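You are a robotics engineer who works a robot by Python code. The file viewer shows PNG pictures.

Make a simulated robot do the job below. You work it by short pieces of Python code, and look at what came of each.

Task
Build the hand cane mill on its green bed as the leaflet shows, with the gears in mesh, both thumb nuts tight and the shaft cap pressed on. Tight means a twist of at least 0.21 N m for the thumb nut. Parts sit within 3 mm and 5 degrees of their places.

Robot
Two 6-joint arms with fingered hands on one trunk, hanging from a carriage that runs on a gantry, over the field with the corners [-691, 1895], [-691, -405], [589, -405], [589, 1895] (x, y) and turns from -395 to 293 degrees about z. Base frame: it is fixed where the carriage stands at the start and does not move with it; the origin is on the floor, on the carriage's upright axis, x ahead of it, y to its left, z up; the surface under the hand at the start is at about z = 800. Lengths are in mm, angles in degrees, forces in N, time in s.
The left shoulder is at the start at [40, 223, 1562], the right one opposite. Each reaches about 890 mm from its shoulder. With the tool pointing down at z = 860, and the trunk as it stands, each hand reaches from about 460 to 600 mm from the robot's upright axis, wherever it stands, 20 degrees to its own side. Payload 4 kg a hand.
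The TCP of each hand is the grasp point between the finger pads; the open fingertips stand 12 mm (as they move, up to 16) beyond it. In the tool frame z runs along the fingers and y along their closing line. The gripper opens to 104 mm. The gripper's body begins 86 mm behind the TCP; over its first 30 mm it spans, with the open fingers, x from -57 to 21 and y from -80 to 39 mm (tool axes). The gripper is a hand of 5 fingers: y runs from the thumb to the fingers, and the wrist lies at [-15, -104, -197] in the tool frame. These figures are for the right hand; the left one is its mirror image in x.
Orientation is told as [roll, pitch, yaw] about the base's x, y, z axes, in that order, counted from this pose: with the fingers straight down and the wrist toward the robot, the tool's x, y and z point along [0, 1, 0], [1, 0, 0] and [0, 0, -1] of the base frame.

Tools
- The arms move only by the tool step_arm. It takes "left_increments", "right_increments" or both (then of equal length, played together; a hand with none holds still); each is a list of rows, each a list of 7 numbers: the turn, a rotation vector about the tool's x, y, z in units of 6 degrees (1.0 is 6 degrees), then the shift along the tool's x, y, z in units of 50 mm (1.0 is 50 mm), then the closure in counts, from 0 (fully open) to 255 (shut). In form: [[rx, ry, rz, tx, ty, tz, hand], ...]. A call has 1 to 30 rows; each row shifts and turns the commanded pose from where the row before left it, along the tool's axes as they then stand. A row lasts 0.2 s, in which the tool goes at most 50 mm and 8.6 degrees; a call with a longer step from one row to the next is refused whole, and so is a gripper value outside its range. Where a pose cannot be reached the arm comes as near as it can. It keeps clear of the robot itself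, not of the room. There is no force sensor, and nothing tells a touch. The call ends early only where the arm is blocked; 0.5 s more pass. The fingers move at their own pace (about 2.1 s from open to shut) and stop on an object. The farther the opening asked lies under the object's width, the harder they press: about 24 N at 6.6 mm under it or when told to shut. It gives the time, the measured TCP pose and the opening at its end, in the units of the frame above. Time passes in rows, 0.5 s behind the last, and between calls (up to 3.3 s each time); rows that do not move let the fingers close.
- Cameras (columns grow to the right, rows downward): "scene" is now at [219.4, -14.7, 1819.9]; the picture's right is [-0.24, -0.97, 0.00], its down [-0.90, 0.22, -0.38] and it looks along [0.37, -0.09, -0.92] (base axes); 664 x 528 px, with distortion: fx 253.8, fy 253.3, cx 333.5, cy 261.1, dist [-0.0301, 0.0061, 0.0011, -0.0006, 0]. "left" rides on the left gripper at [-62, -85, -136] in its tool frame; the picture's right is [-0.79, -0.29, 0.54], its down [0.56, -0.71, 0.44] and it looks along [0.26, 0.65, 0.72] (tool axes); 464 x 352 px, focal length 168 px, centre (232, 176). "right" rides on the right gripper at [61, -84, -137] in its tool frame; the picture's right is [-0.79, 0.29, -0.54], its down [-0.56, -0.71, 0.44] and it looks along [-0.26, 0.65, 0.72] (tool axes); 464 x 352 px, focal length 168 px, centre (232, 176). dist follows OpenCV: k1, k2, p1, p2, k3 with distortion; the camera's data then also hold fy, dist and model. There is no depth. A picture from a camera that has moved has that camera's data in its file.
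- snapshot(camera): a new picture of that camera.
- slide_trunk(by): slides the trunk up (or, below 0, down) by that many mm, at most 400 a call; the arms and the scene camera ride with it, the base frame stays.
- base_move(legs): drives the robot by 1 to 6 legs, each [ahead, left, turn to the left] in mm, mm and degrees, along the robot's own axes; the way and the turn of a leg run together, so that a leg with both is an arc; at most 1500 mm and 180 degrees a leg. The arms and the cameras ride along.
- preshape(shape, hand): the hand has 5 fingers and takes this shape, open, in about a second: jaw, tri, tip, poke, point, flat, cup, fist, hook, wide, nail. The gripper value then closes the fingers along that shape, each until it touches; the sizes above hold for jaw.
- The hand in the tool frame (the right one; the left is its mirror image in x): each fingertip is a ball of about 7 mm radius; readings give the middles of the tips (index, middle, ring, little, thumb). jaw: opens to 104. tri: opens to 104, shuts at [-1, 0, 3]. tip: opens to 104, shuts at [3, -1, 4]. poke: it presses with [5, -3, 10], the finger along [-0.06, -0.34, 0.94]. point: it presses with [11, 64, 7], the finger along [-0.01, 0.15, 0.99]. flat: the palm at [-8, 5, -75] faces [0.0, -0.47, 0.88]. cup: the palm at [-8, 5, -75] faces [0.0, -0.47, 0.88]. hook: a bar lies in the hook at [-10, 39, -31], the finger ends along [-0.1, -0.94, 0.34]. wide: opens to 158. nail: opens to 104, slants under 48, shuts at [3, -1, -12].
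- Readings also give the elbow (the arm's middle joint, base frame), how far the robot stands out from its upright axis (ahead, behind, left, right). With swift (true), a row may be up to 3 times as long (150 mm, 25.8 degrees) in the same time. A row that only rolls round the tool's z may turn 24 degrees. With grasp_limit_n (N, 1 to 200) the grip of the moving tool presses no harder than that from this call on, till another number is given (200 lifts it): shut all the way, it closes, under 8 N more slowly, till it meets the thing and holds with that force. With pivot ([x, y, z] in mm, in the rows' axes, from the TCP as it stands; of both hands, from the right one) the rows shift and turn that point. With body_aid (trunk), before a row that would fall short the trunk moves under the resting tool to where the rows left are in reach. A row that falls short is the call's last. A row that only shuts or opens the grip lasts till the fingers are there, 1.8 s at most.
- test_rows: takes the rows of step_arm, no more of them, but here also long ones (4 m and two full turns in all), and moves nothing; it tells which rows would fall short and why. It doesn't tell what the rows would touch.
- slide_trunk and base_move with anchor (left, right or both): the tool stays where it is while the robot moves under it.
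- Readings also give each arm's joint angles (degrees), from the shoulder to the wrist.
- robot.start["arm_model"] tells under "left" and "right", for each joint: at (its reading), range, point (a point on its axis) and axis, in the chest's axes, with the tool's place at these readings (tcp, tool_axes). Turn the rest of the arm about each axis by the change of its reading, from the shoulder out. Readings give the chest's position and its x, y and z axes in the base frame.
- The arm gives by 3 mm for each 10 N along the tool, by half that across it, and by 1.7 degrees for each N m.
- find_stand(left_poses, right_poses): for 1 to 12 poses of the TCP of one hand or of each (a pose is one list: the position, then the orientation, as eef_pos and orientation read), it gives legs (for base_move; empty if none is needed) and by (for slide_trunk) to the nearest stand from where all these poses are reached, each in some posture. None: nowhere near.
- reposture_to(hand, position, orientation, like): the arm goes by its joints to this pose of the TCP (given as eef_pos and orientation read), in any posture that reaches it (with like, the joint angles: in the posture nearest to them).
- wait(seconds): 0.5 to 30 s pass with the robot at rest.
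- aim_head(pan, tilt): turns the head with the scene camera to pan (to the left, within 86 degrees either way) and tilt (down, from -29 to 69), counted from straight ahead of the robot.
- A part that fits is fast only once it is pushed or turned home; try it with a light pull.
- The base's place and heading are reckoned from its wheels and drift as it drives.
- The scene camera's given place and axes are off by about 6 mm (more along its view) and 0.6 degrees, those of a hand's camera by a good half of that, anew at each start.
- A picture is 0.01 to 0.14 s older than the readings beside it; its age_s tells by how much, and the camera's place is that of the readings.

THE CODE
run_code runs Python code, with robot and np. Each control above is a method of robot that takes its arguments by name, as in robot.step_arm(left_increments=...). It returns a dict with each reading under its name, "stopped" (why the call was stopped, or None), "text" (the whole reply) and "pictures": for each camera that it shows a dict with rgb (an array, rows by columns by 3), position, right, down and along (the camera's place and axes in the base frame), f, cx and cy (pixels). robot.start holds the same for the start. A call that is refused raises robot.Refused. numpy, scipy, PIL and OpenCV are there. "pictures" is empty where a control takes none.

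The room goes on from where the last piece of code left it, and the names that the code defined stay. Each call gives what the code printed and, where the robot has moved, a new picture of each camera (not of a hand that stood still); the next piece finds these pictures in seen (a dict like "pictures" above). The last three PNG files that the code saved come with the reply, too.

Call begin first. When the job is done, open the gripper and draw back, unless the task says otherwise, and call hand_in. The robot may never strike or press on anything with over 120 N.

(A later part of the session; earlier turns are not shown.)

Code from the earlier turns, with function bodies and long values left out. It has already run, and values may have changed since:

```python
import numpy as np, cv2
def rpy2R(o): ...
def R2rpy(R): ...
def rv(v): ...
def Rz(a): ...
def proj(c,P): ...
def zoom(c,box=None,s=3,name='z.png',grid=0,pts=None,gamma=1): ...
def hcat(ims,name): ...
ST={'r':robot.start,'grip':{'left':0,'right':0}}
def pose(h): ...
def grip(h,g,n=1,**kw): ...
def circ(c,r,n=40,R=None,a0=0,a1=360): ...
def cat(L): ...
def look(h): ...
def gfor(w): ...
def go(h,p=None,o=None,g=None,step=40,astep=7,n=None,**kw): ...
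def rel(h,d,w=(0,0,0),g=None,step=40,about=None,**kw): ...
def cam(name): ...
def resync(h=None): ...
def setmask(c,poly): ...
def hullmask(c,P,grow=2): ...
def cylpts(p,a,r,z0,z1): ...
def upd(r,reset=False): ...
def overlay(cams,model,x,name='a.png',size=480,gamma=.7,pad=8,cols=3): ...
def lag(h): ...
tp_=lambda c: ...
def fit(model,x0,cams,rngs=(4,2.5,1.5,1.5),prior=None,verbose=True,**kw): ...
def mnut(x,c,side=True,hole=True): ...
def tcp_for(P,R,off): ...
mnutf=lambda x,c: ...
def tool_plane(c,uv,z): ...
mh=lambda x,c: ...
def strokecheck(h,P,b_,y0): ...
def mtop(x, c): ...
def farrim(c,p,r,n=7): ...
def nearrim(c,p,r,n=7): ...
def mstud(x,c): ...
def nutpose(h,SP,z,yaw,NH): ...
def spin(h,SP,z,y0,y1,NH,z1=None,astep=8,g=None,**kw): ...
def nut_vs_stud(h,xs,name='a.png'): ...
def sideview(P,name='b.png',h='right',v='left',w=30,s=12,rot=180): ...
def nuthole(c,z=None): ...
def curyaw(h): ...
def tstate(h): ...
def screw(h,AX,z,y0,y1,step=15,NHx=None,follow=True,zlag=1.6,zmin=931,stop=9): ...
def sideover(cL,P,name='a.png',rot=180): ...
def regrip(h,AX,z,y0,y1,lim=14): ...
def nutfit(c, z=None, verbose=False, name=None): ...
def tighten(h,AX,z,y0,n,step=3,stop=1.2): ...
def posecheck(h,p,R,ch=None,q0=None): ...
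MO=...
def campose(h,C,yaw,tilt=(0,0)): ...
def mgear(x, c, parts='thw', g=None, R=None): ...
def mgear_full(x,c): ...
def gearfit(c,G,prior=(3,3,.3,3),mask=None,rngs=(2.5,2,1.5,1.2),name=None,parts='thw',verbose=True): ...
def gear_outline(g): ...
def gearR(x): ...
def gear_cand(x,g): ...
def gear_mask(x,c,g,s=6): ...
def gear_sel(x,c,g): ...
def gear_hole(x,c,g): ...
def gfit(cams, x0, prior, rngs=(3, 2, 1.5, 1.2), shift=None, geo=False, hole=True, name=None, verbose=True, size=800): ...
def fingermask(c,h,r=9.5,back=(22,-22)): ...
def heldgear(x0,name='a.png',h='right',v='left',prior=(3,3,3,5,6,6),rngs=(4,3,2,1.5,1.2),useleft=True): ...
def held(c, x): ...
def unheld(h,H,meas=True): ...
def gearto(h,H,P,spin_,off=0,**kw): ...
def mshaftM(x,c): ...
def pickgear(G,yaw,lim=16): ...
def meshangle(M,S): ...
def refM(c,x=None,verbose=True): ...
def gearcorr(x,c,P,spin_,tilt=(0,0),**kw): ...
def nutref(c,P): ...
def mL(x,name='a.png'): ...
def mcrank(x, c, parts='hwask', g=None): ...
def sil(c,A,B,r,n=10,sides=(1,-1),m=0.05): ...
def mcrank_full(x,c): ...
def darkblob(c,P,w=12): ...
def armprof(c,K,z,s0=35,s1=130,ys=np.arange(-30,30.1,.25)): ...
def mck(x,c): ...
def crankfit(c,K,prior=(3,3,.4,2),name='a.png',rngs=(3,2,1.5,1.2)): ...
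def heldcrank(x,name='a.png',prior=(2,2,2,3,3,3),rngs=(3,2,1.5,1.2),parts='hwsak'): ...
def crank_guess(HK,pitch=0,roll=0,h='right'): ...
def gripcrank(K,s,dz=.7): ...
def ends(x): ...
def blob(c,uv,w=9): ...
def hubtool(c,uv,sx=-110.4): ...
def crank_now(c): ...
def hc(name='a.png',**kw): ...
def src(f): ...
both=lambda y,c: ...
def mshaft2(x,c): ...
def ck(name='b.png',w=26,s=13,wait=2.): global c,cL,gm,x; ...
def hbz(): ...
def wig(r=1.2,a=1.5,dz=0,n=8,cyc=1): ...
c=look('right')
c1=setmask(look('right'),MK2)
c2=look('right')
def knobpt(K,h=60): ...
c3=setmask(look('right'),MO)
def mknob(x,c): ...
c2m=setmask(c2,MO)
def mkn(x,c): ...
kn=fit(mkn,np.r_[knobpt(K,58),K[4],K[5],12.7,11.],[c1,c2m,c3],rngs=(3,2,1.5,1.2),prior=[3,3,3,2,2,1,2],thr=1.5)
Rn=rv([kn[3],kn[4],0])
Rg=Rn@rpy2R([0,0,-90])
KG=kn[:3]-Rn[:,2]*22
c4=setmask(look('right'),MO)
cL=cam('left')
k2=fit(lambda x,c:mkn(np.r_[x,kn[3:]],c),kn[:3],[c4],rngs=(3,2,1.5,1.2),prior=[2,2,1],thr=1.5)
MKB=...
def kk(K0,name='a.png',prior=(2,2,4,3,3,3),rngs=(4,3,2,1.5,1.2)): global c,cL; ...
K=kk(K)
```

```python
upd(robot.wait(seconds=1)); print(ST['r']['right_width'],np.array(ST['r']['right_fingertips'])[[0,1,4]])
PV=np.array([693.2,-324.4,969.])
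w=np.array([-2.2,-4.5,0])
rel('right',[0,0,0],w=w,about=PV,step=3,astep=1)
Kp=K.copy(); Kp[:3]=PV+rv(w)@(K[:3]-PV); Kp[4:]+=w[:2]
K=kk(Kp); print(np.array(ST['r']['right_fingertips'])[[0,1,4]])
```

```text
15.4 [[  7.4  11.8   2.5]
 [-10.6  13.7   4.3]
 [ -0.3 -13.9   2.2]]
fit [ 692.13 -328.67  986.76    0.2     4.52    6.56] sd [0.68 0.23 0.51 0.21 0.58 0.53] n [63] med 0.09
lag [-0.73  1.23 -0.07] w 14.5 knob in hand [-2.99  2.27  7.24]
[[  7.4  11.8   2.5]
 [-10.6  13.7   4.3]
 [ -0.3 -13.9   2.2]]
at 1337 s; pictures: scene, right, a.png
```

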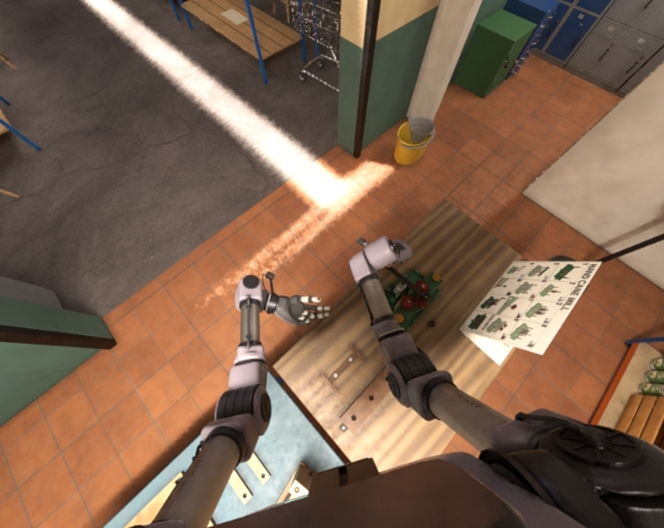

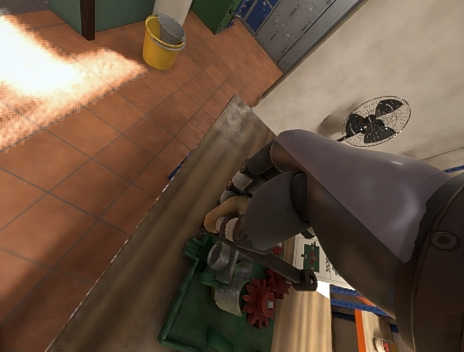

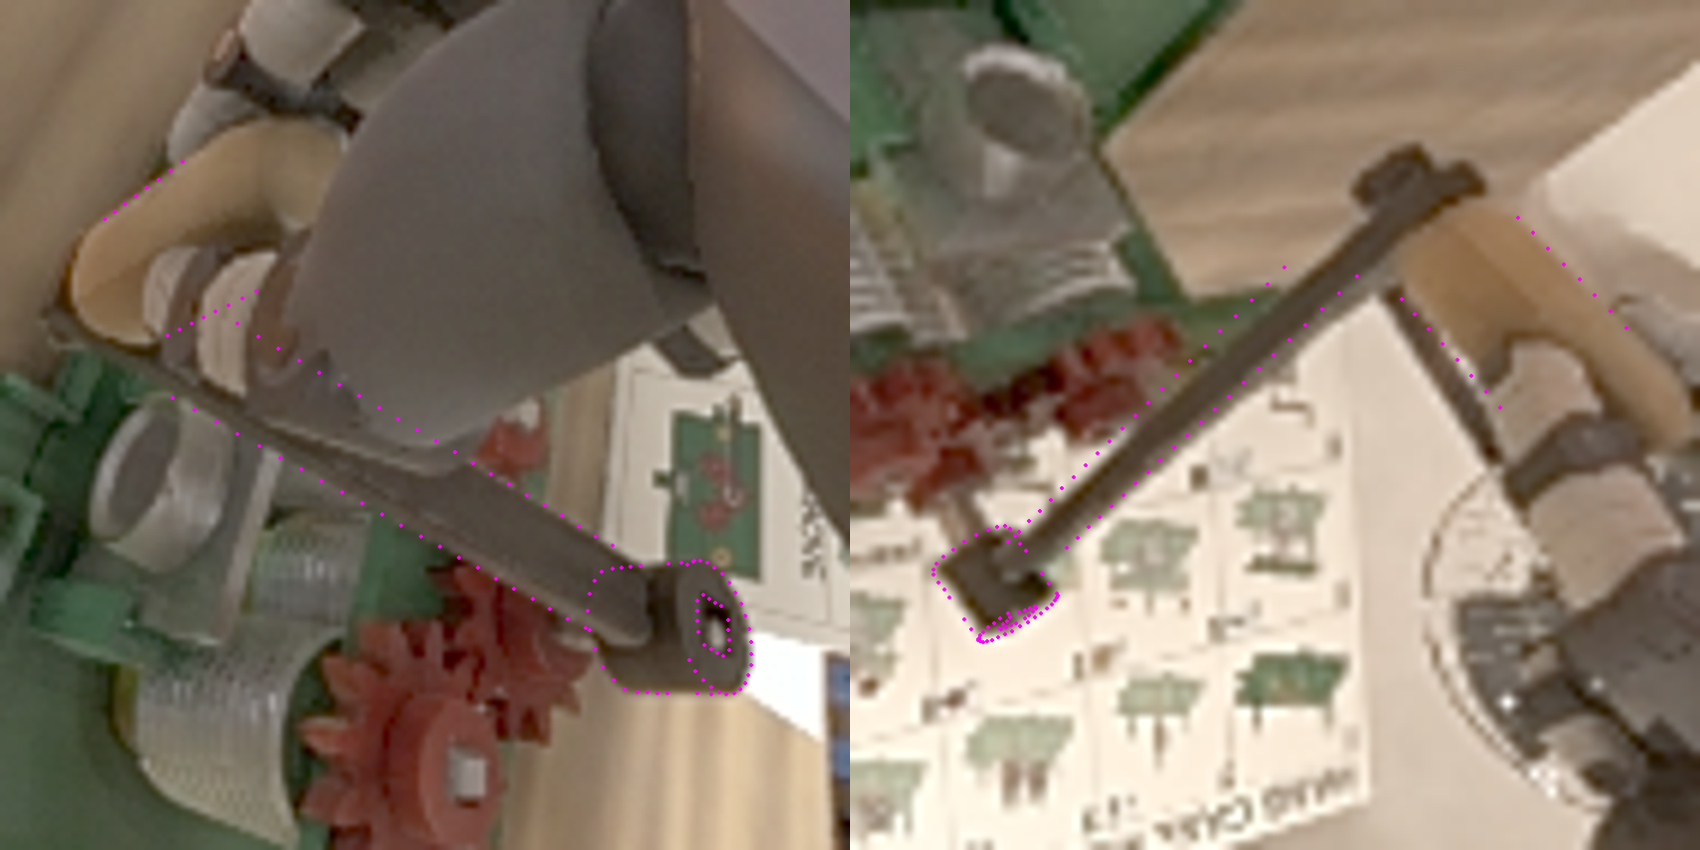

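```python
def kk(K0,name='a.png',prior=(2,2,5,3,3,3),rngs=(4,3,2,1.5,1.2)):
    global c,cL
    upd(robot.wait(seconds=.5)); c=setmask(look('right'),MKB); cL=cam('left')
    cl=dict(cL,mask=hullmask(cL,np.r_[cylpts(np.r_[knobpt(K0,0)[:2],0],np.array([0,0,1.]),16,knobpt(K0,20)[2],knobpt(K0,100)[2])],1))
    K1=fit(lambda x,c:mcrank(x,c,'hsak' if c.get('h')=='right' else 'sak'),K0,[c,cl],rngs=rngs,prior=prior,thr=2)
    print('lag',lag('right'),'w',ST['r']['right_width'],'knob in hand',c['tcp'][1].T@(knobpt(K1,36)-c['tcp'][0]),'hand',pose('right')[0],R2rpy(pose('right')[1]))
    if name: overlay([c,cL],mcrank,K1,name,size=850,gamma=.55)
    return K1
def krot(w,dz=0,d=(0,0)):
    global K
    w=np.array(w,float); P=np.r_[PV[:2],K[2]-18]
    rel('right',[d[0],d[1],dz],w=w,about=P,step=3,astep=1)
    Kp=K.copy(); Kp[:3]=P+rv(w)@(K[:3]-P)+[0,0,dz]; Kp[4:]+=w[:2]; Kp[3]+=w[2]
    K=kk(Kp)
krot([-2.3,-4,0])
```

```text
fit [ 692.14 -326.11  982.59    0.65    3.19   -0.46] sd [0.25 0.16 0.19 0.11 0.47 0.1 ] n [61, 64] med 0.17
lag [-0.22  1.17 -0.29] w 14.6 knob in hand [-3.76  0.85  2.2 ] hand [ 865.9 -325.3 1022.2] [ -0.7   0.2 -89.8]
at 1339 s; pictures: scene, right, a.png
```

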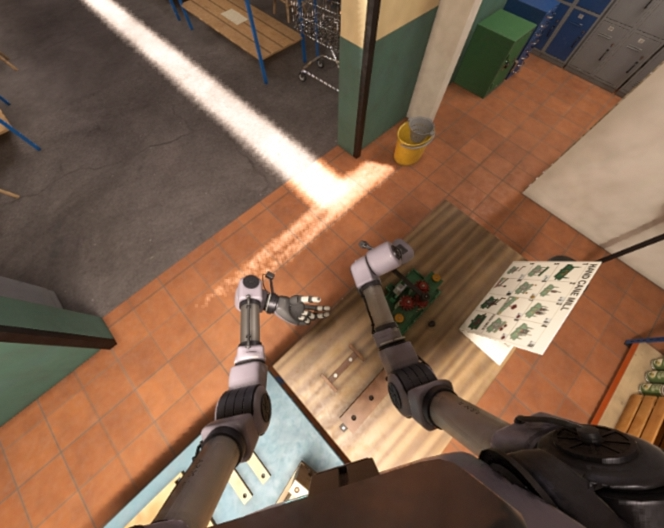

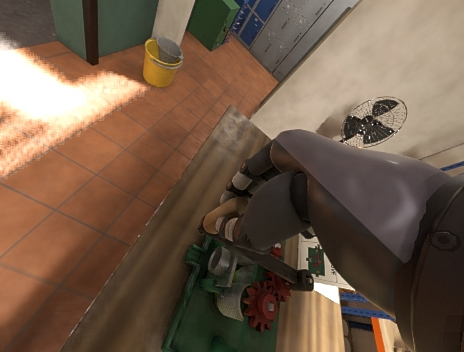

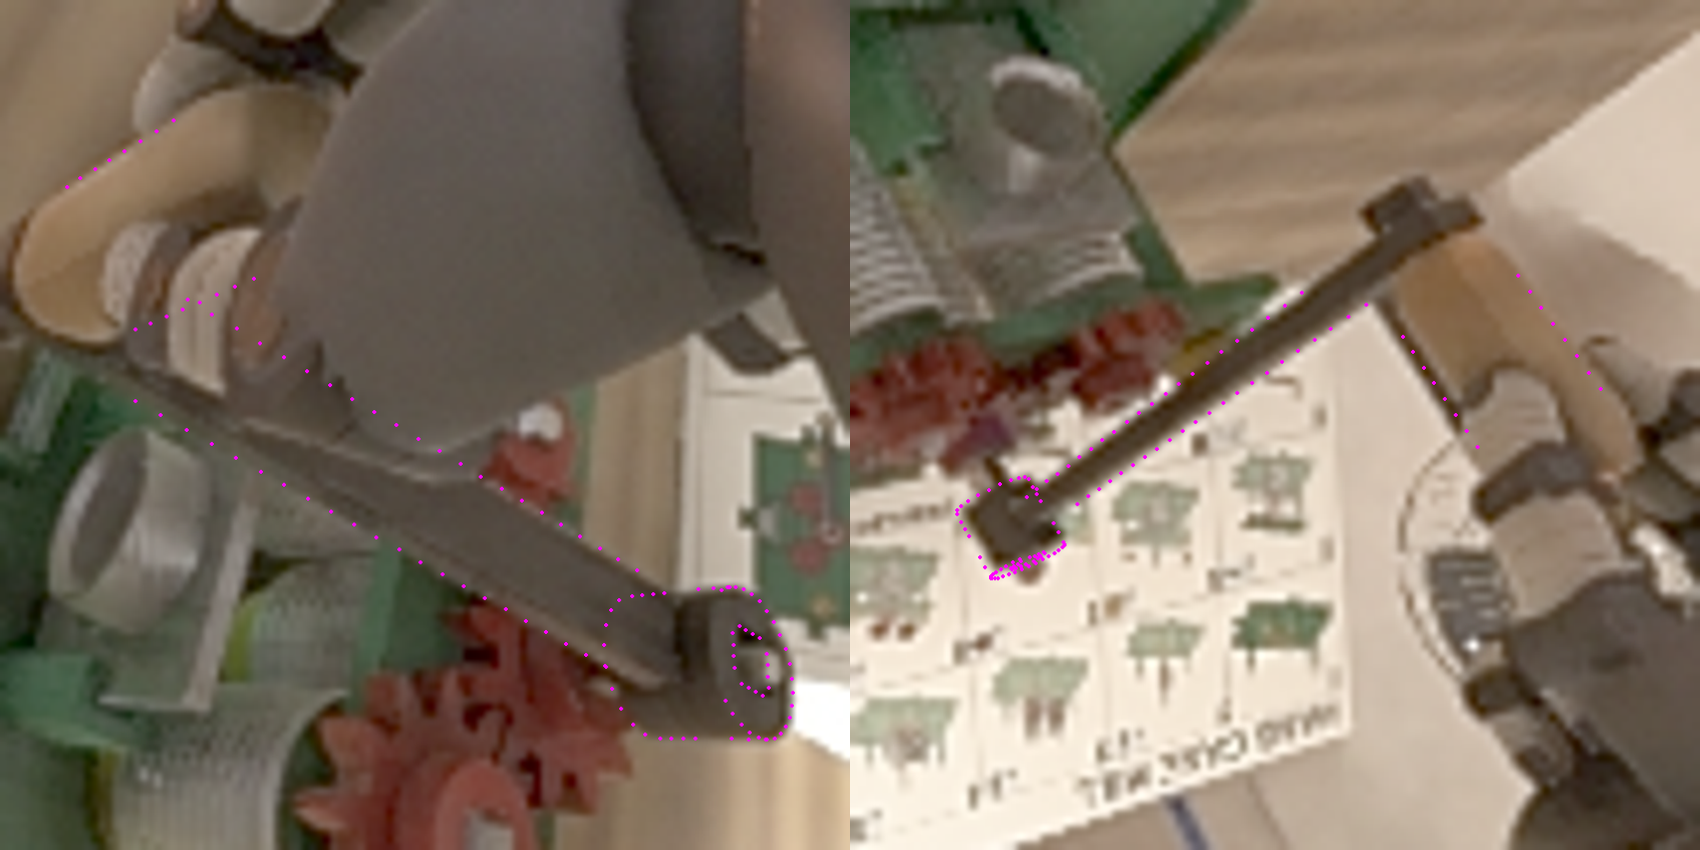

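```python
krot([-1.2,0,0],dz=-4)
if K[5]<1: krot([0,0,0],dz=-4)
```

```text
fit [ 693.59 -326.49  980.2     1.02    2.41   -0.02] sd [0.22 0.15 0.18 0.1  0.43 0.1 ] n [67, 63] med 0.12
lag [ 0.51  1.31 -0.08] w 14.8 knob in hand [-3.42  0.48  1.86] hand [ 867.7 -323.5 1017.8] [ -0.8  -0.6 -89.8]
fit [ 693.07 -326.68  979.79    0.89    2.34    1.36] sd [0.23 0.16 0.18 0.11 0.45 0.1 ] n [66, 64] med 0.17
lag [ 0.46  1.17 -0.53] w 14.7 knob in hand [-3.06  0.18  2.19] hand [ 867.9 -325.  1014.6] [ -0.8  -0.6 -89.8]
at 1342 s; pictures: scene, right, a.png
```

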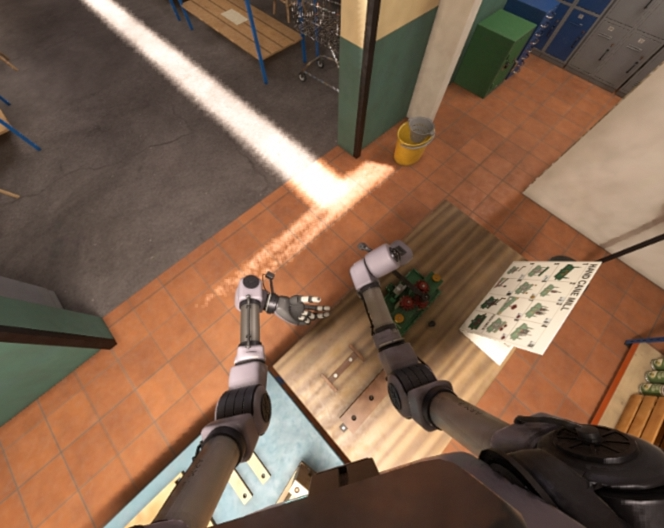

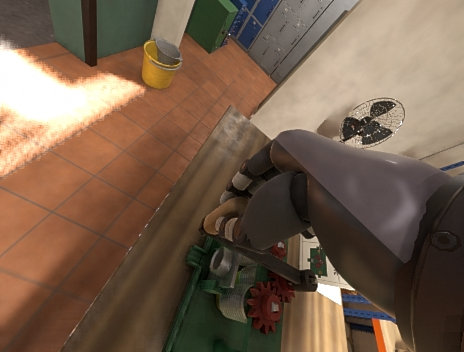

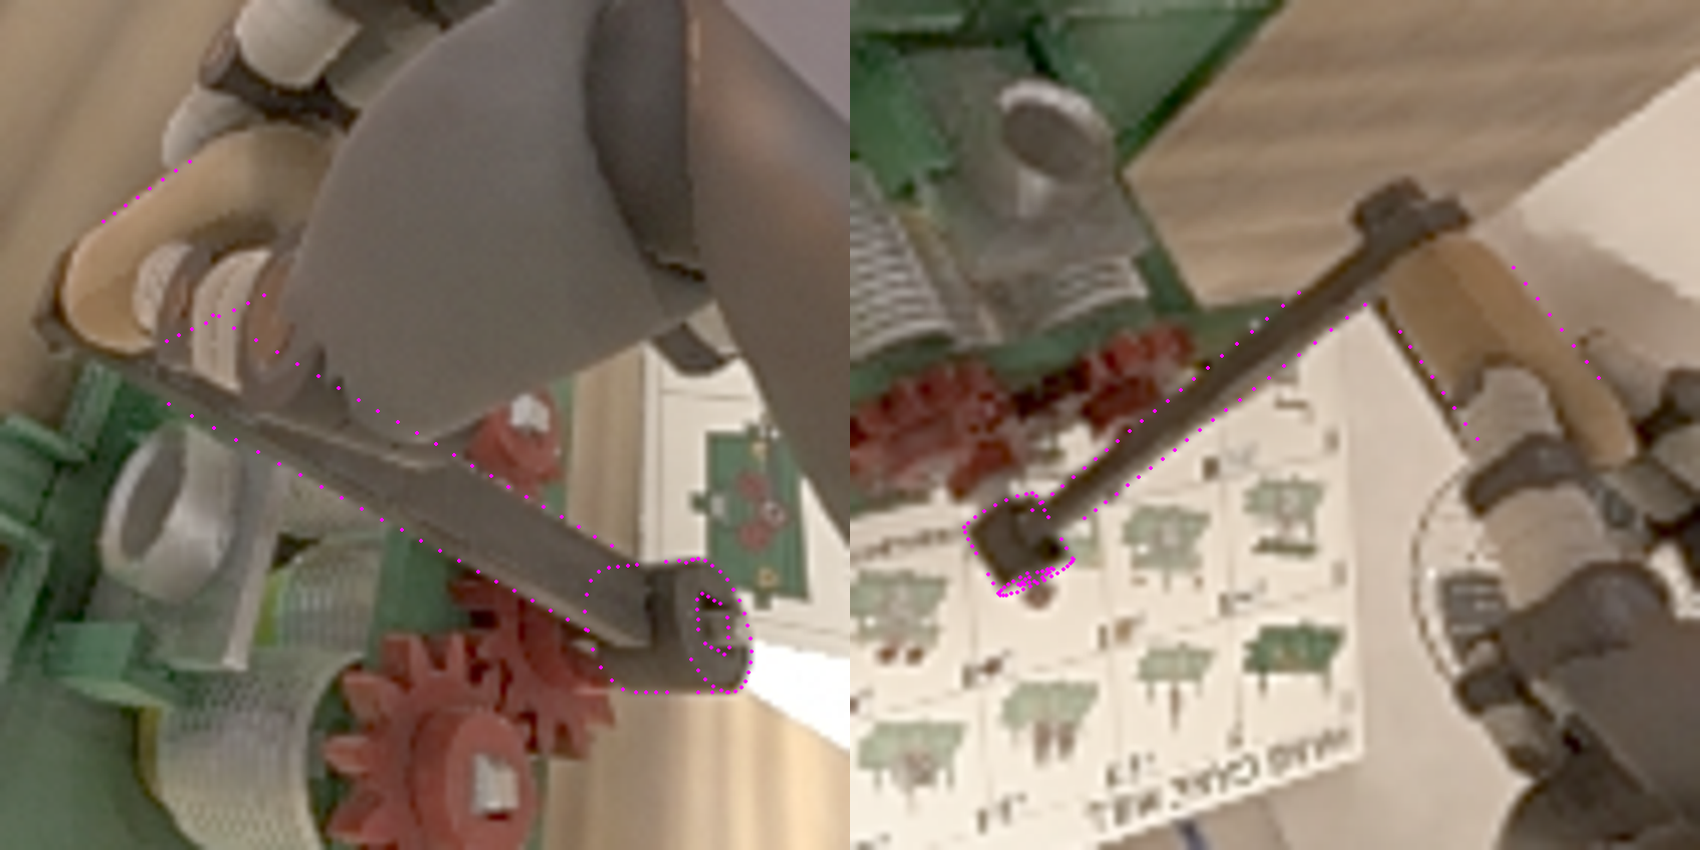

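```python
krot([-1,0,0],dz=1.5,d=(-2,0))
```

```text
fit [ 692.21 -325.35  973.02    0.91    1.3    -1.5 ] sd [0.24 0.15 0.21 0.11 0.42 0.11] n [61, 59] med 0.18
lag [0.09 1.14 0.17] w 14.7 knob in hand [-3.7   0.07  2.69] hand [ 864.7 -323.6 1016.9] [ -0.5  -1.7 -89.8]
at 1344 s; pictures: scene, a.png
```

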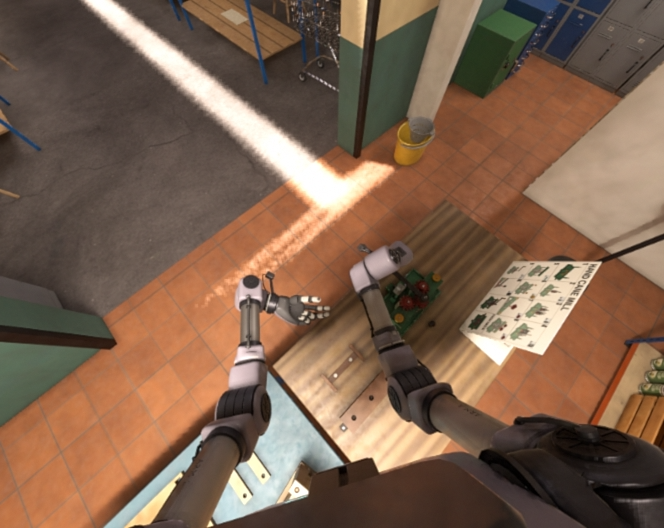

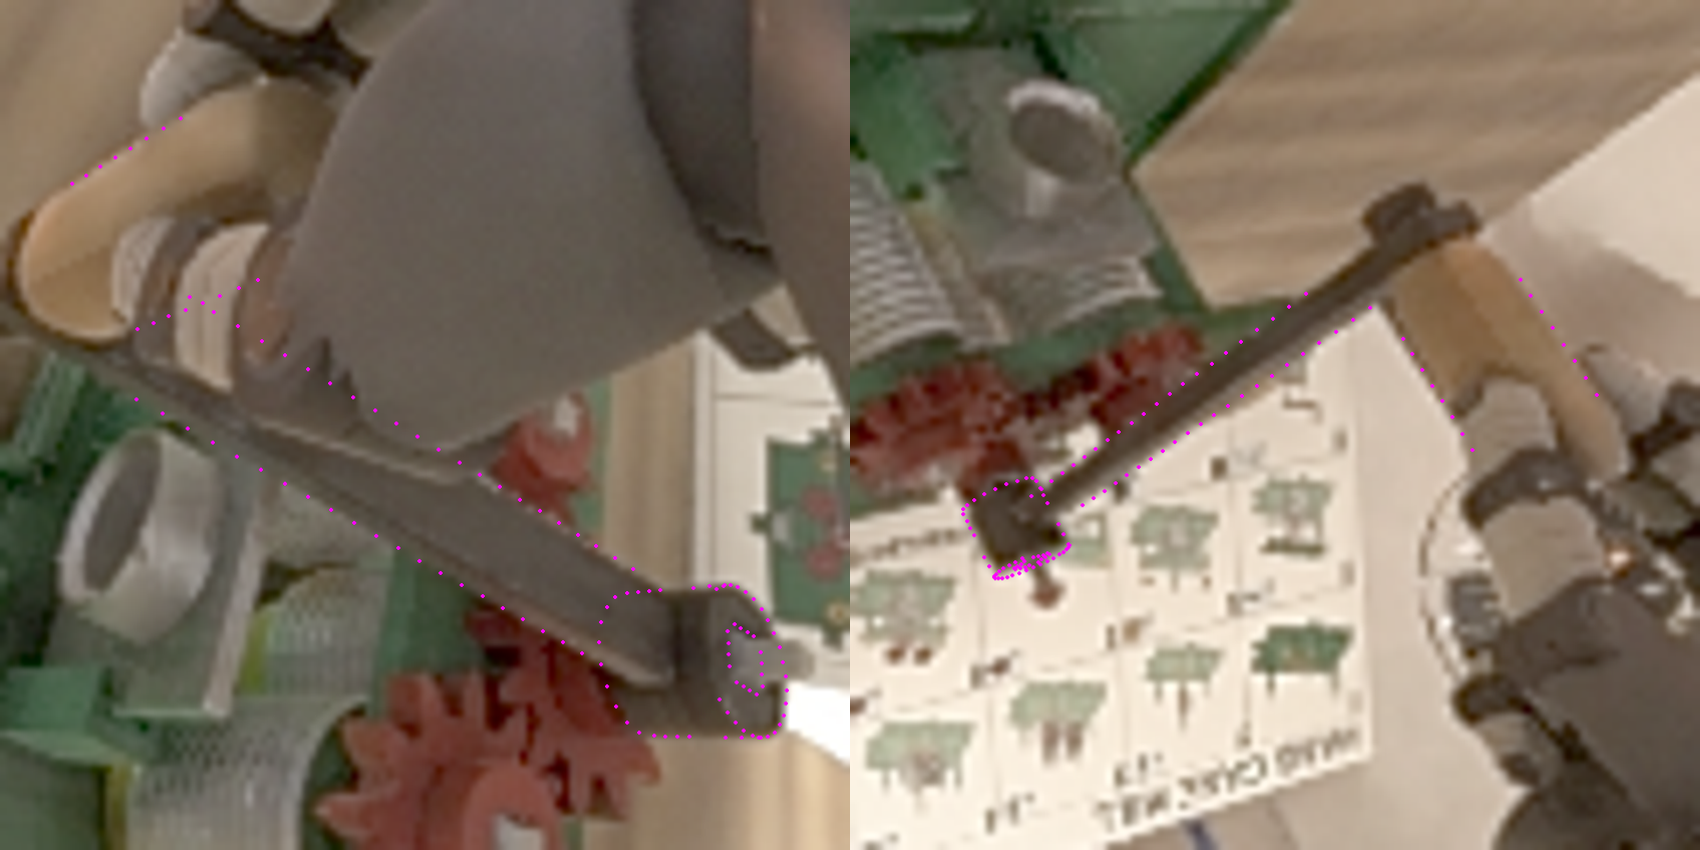

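```python
krot([0,0,0],dz=-3,d=(0,0))
krot([0,0,0],dz=-2.5,d=(-.5,0))
u,v=proj(cL,[693,-324.4,955]); a=zoom(cL,(u-22,v-22,u+22,v+22),18,None,gamma=.55).rotate(180)
u,v=proj(c,[693,-324.4,955]); b=zoom(c,(u-28,v-28,u+28,v+28),14,None,gamma=.5); hcat([a,b],'b.png')
```

```text
fit [ 691.36 -325.51  972.54    0.9     1.58   -0.69] sd [0.23 0.15 0.2  0.1  0.46 0.11] n [63, 59] med 0.15
lag [ 0.63  1.61 -0.01] w 14.8 knob in hand [-3.7   0.54  2.75] hand [ 866.1 -323.2 1013.3] [ -0.5  -1.8 -89.8]
fit [ 691.84 -326.18  972.43    0.63    1.62    0.21] sd [0.23 0.15 0.2  0.1  0.46 0.11] n [63, 60] med 0.17
lag [1.05 0.32 0.08] w 14.8 knob in hand [-3.58  0.44  3.21] hand [ 865.7 -324.6 1010.2] [ -0.5  -1.8 -89.8]
at 1347 s; pictures: scene, right, a.png, b.png
```

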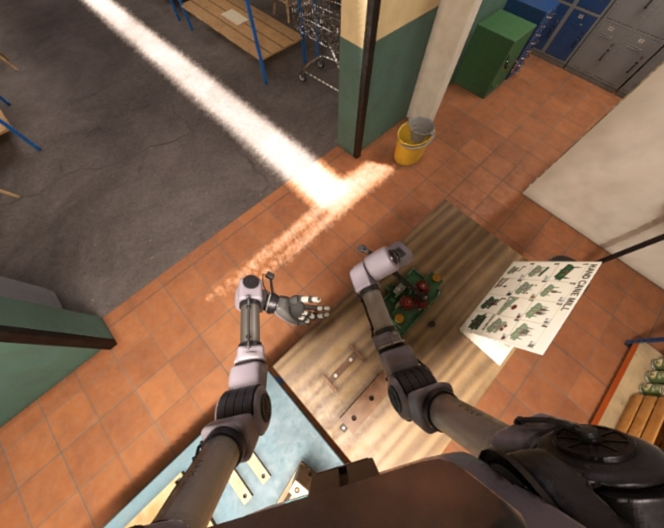

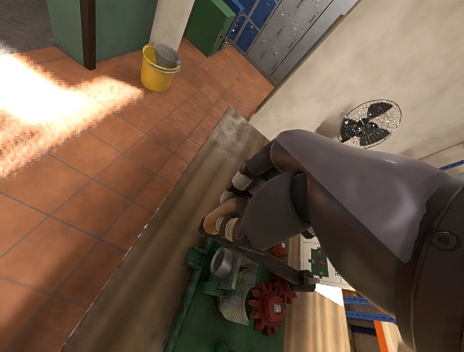

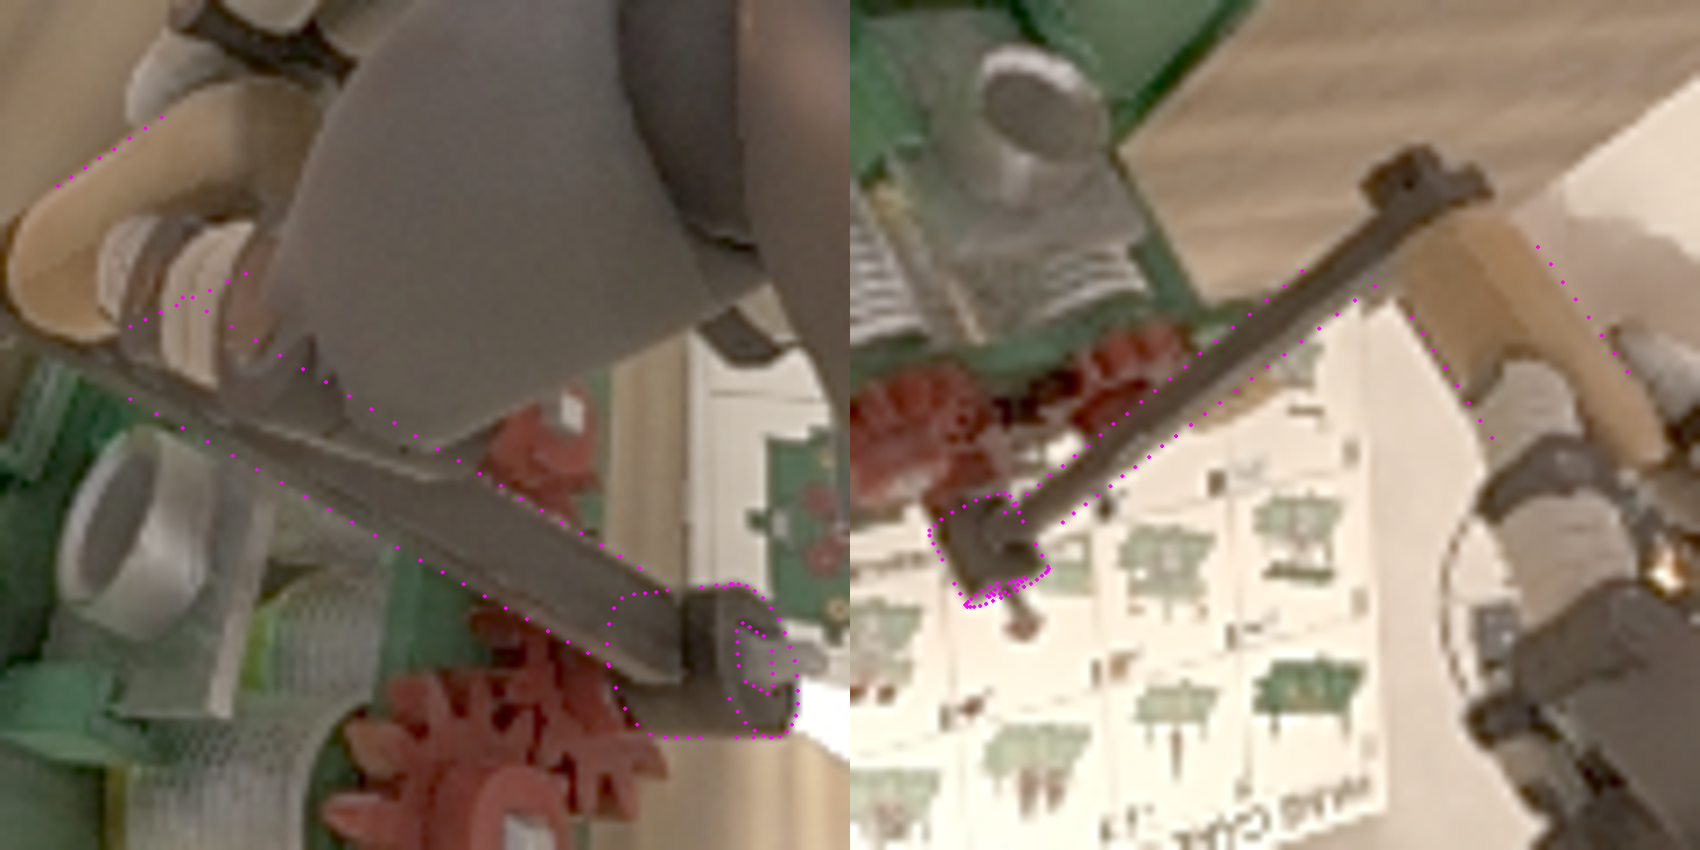

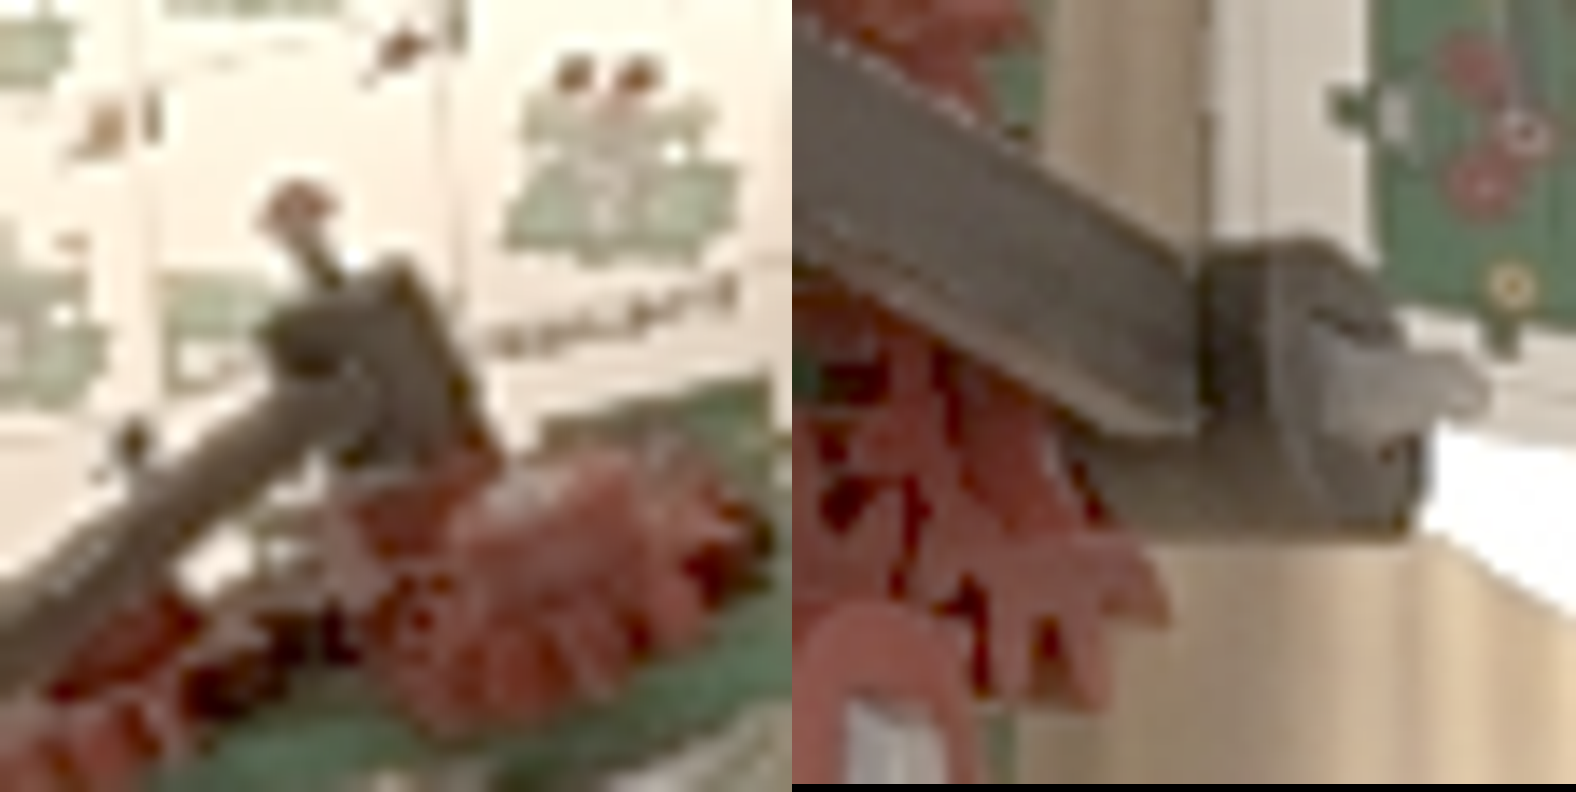

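```python
print(robot.start['arm_model']['right']['range'])
def gL(c,s0,P=(723.3,-282)):
    cm=dict(c); cm['mask']=c['mask']|hullmask(c,np.r_[mcrank(K,c,'hsa')[0]],2)
    return gfit([cm],[P[0],P[1],930.95,s0],[2,2,.05,6],hole=False,verbose=True,rngs=(3,2,1.5,1.2))
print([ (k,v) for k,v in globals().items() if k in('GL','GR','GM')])
cA=c
krot([0,0,-15])
u,v=proj(cA,[715,-300,935]); a=zoom(cA,(u-35,v-35,u+35,v+35),11,None,gamma=.5)
u,v=proj(c,[715,-300,935]); b=zoom(c,(u-35,v-35,u+35,v+35),11,None,gamma=.5); hcat([a,b],'b.png')
```

```text
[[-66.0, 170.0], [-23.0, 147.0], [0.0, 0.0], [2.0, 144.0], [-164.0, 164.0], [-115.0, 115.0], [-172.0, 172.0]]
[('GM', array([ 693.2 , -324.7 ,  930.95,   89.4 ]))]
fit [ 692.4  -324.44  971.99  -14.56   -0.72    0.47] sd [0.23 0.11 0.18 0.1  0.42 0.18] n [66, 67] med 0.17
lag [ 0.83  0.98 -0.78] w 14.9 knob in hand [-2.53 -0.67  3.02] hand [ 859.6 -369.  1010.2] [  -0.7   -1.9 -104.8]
at 1352 s; pictures: scene, right, a.png, b.png
```

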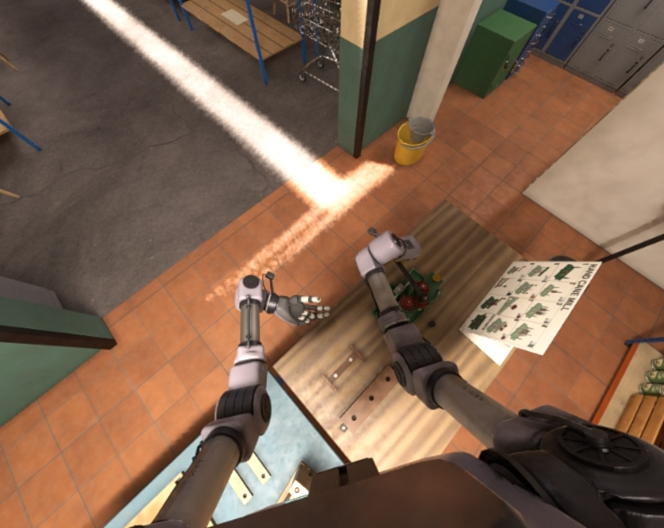

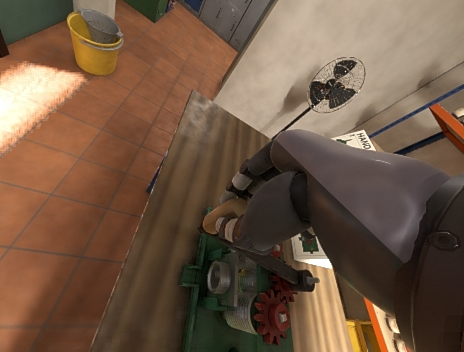

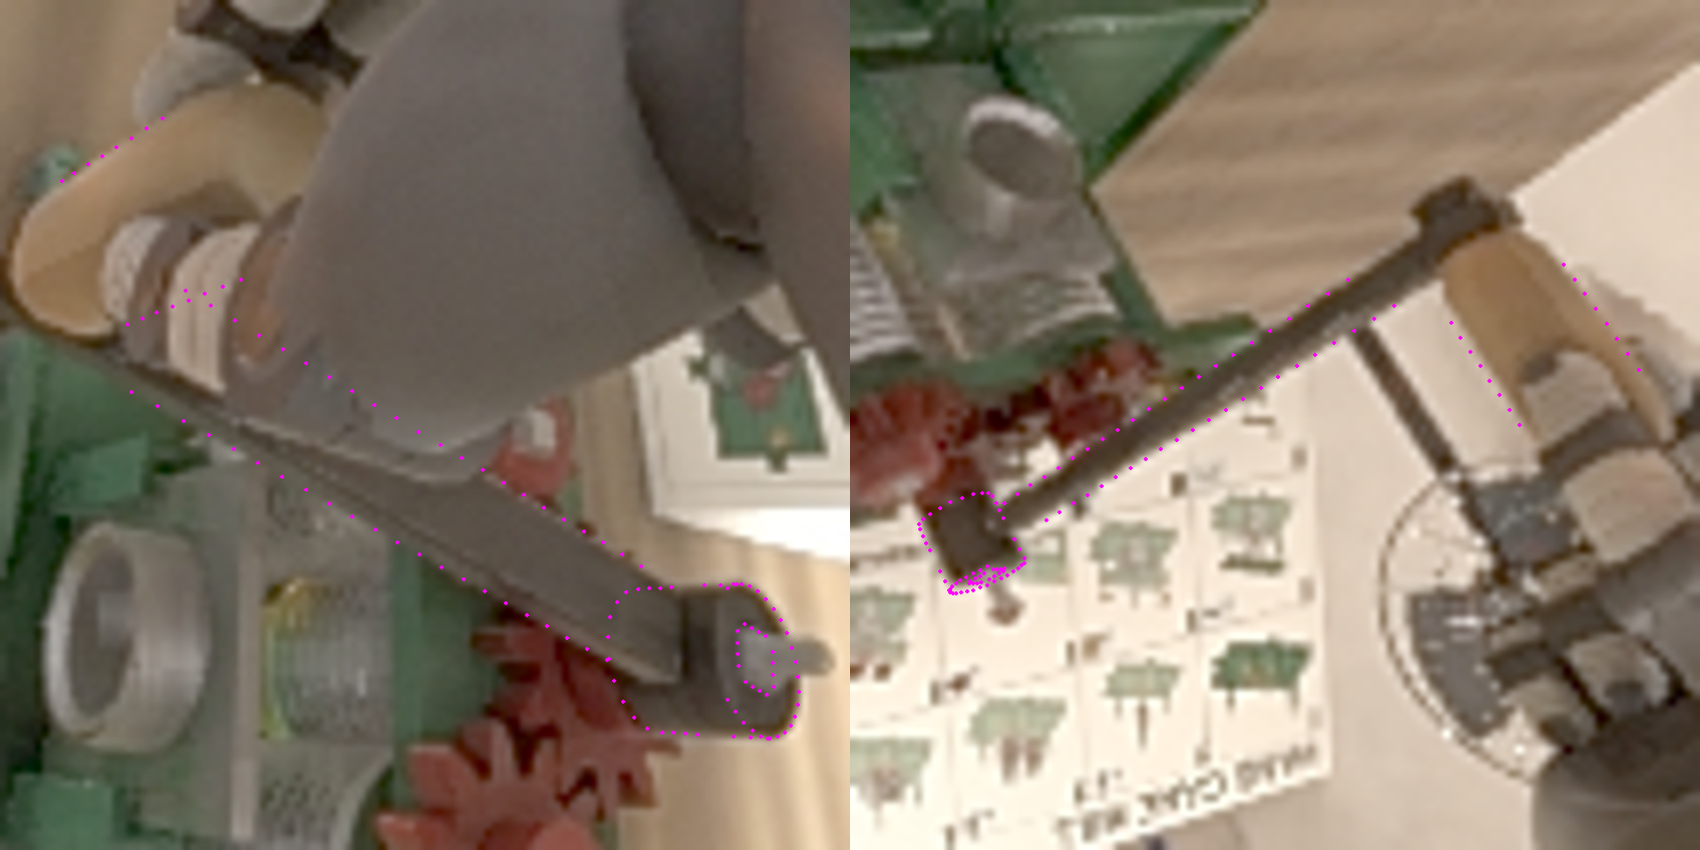

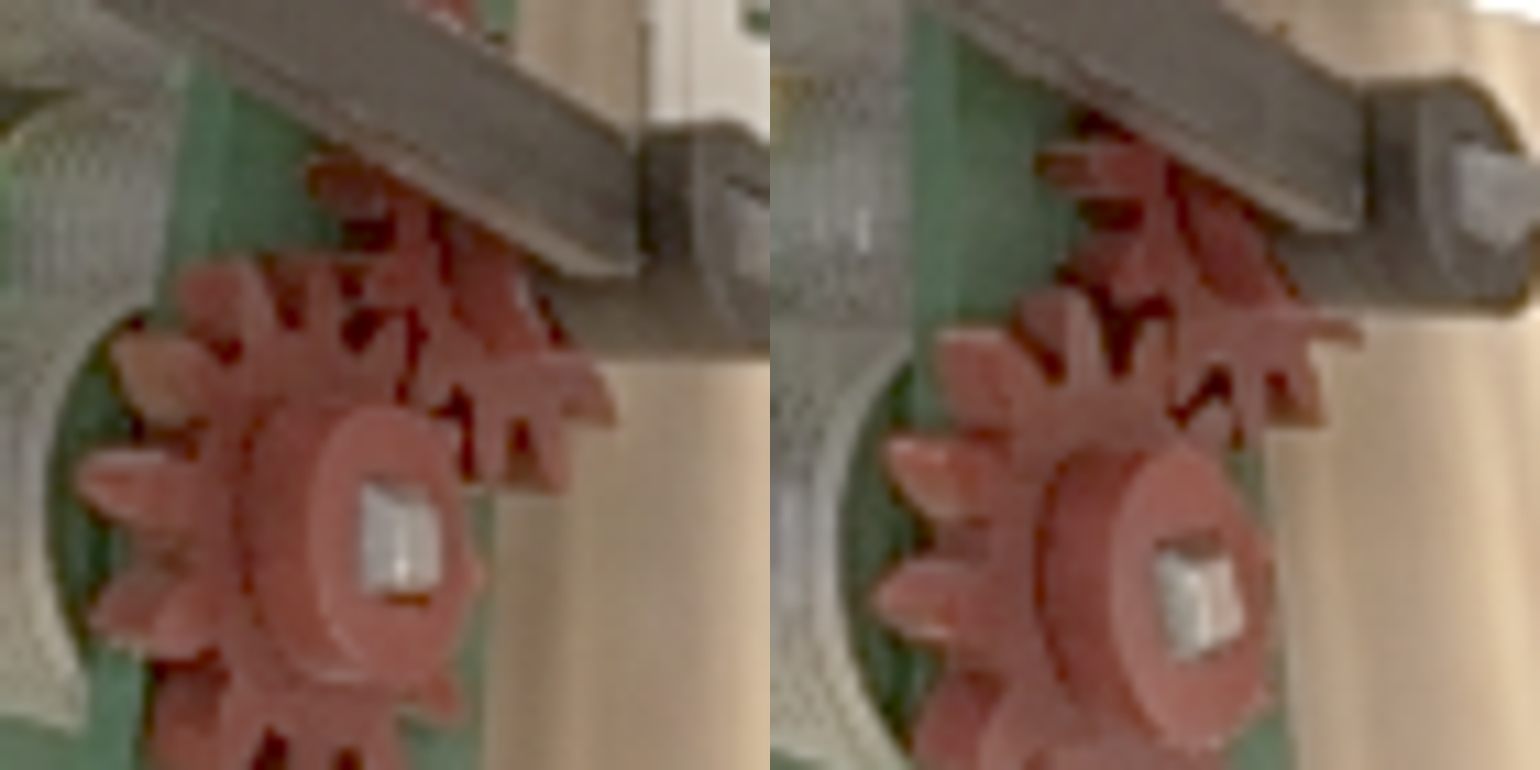

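```python
def krot(w,dz=0,d=(0,0),astep=1):
    global K
    w=np.array(w,float); P=np.r_[PV[:2],K[2]-18]
    rel('right',[d[0],d[1],dz],w=w,about=P,step=8,astep=astep)
    Kp=K.copy(); Kp[:3]=P+rv(w)@(K[:3]-P)+[0,0,dz]; Kp[4:]=(Rz(w[2])@np.r_[K[4:],0])[:2]+w[:2]; Kp[3]+=w[2]
    K=kk(Kp)
for i in range(3):
    krot([0,0,-15],astep=2)
    if np.linalg.norm(lag('right'))>3.2: print('resistance'); break
```

```text
fit [ 692.21 -323.87  970.65  -30.09   -0.08    0.95] sd [0.18 0.09 0.16 0.09 0.35 0.26] n [67, 67] med 0.17
lag [0.51 0.16 0.72] w 13.4 knob in hand [-1.93  0.3   6.98] hand [ 841.9 -409.7 1011.1] [  -0.6   -2.  -119.7]
fit [ 691.91 -324.17  970.68  -44.87    0.28    0.98] sd [0.2  0.11 0.17 0.1  0.28 0.34] n [68, 62] med 0.16
lag [1.02 0.3  0.4 ] w 13.4 knob in hand [-1.8   0.16  7.35] hand [ 815.5 -446.2 1011.1] [  -0.5   -2.  -134.6]
fit [ 692.21 -323.43  970.25  -59.59    0.49    0.08] sd [0.16 0.12 0.15 0.09 0.19 0.39] n [69, 69] med 0.13
lag [ 0.87  0.55 -0.37] w 13.3 knob in hand [-2.49  0.23  5.98] hand [ 780.  -472.9 1010.8] [  -0.7   -2.  -149.5]
at 1360 s; pictures: scene, right, a.png
```

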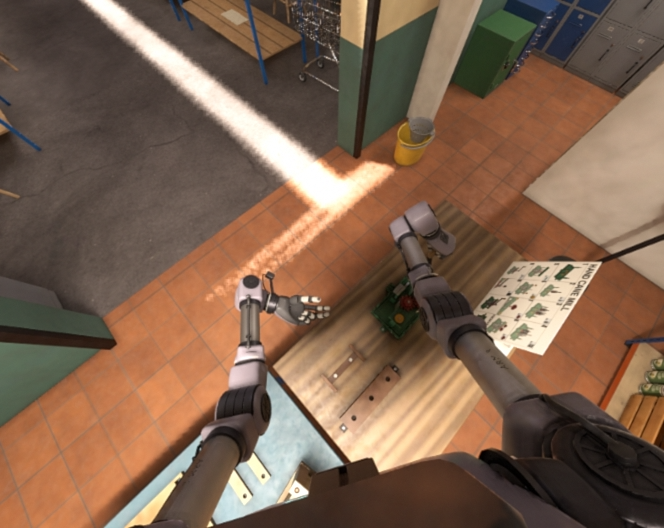

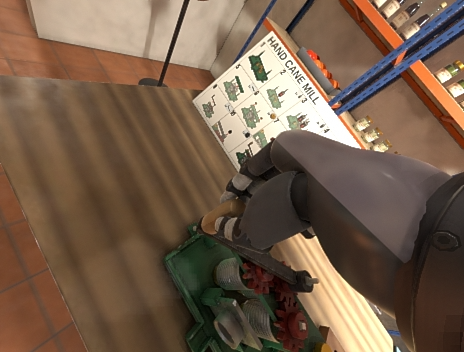

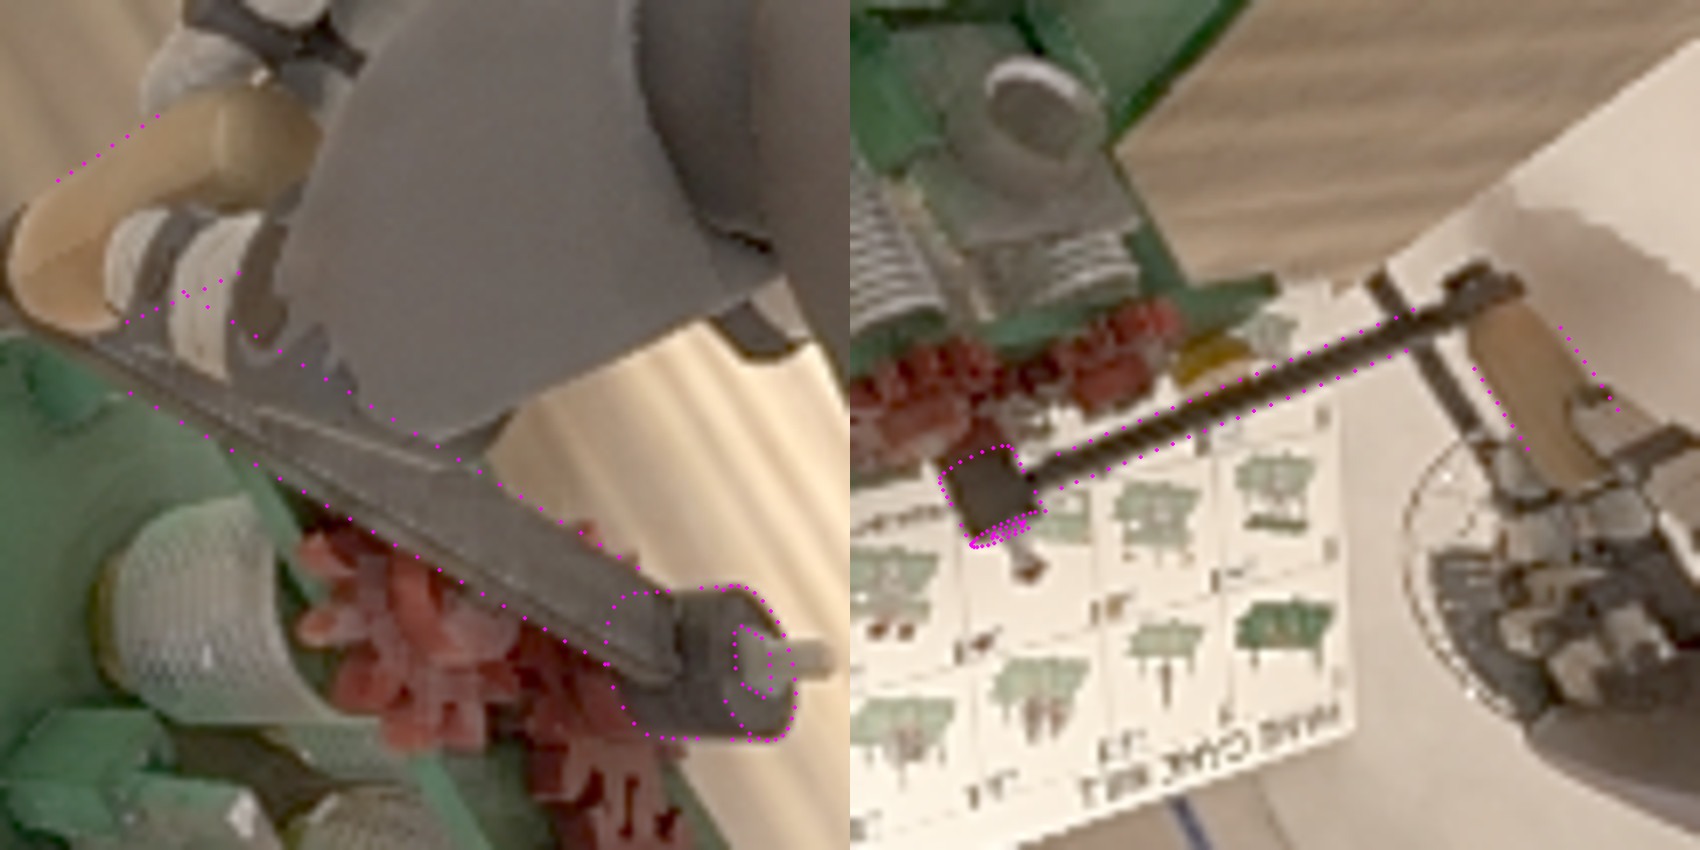

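```python
krot([0,0,-15],astep=2)
krot([0,0,-90-K[3]],astep=2)
```

```text
fit [ 692.24 -323.76  969.65  -74.38    0.5    -0.91] sd [0.15 0.15 0.15 0.1  0.13 0.45] n [65, 68] med 0.15
lag [ 2.07 -0.09 -0.56] w 13.4 knob in hand [-3.02  0.53  5.09] hand [ 739.4 -491.4 1009.7] [  -0.7   -1.9 -164.5]
fit [ 692.08 -322.29  969.95  -89.68    0.04   -1.53] sd [0.13 0.19 0.18 0.1  0.13 0.48] n [54, 68] med 0.14
lag [ 1.09 -0.12 -0.72] w 13.4 knob in hand [-2.71  0.37  3.97] hand [ 692.7 -495.8 1009.2] [ -0.7  -2.  179.8]
at 1366 s; pictures: scene, right, a.png
```

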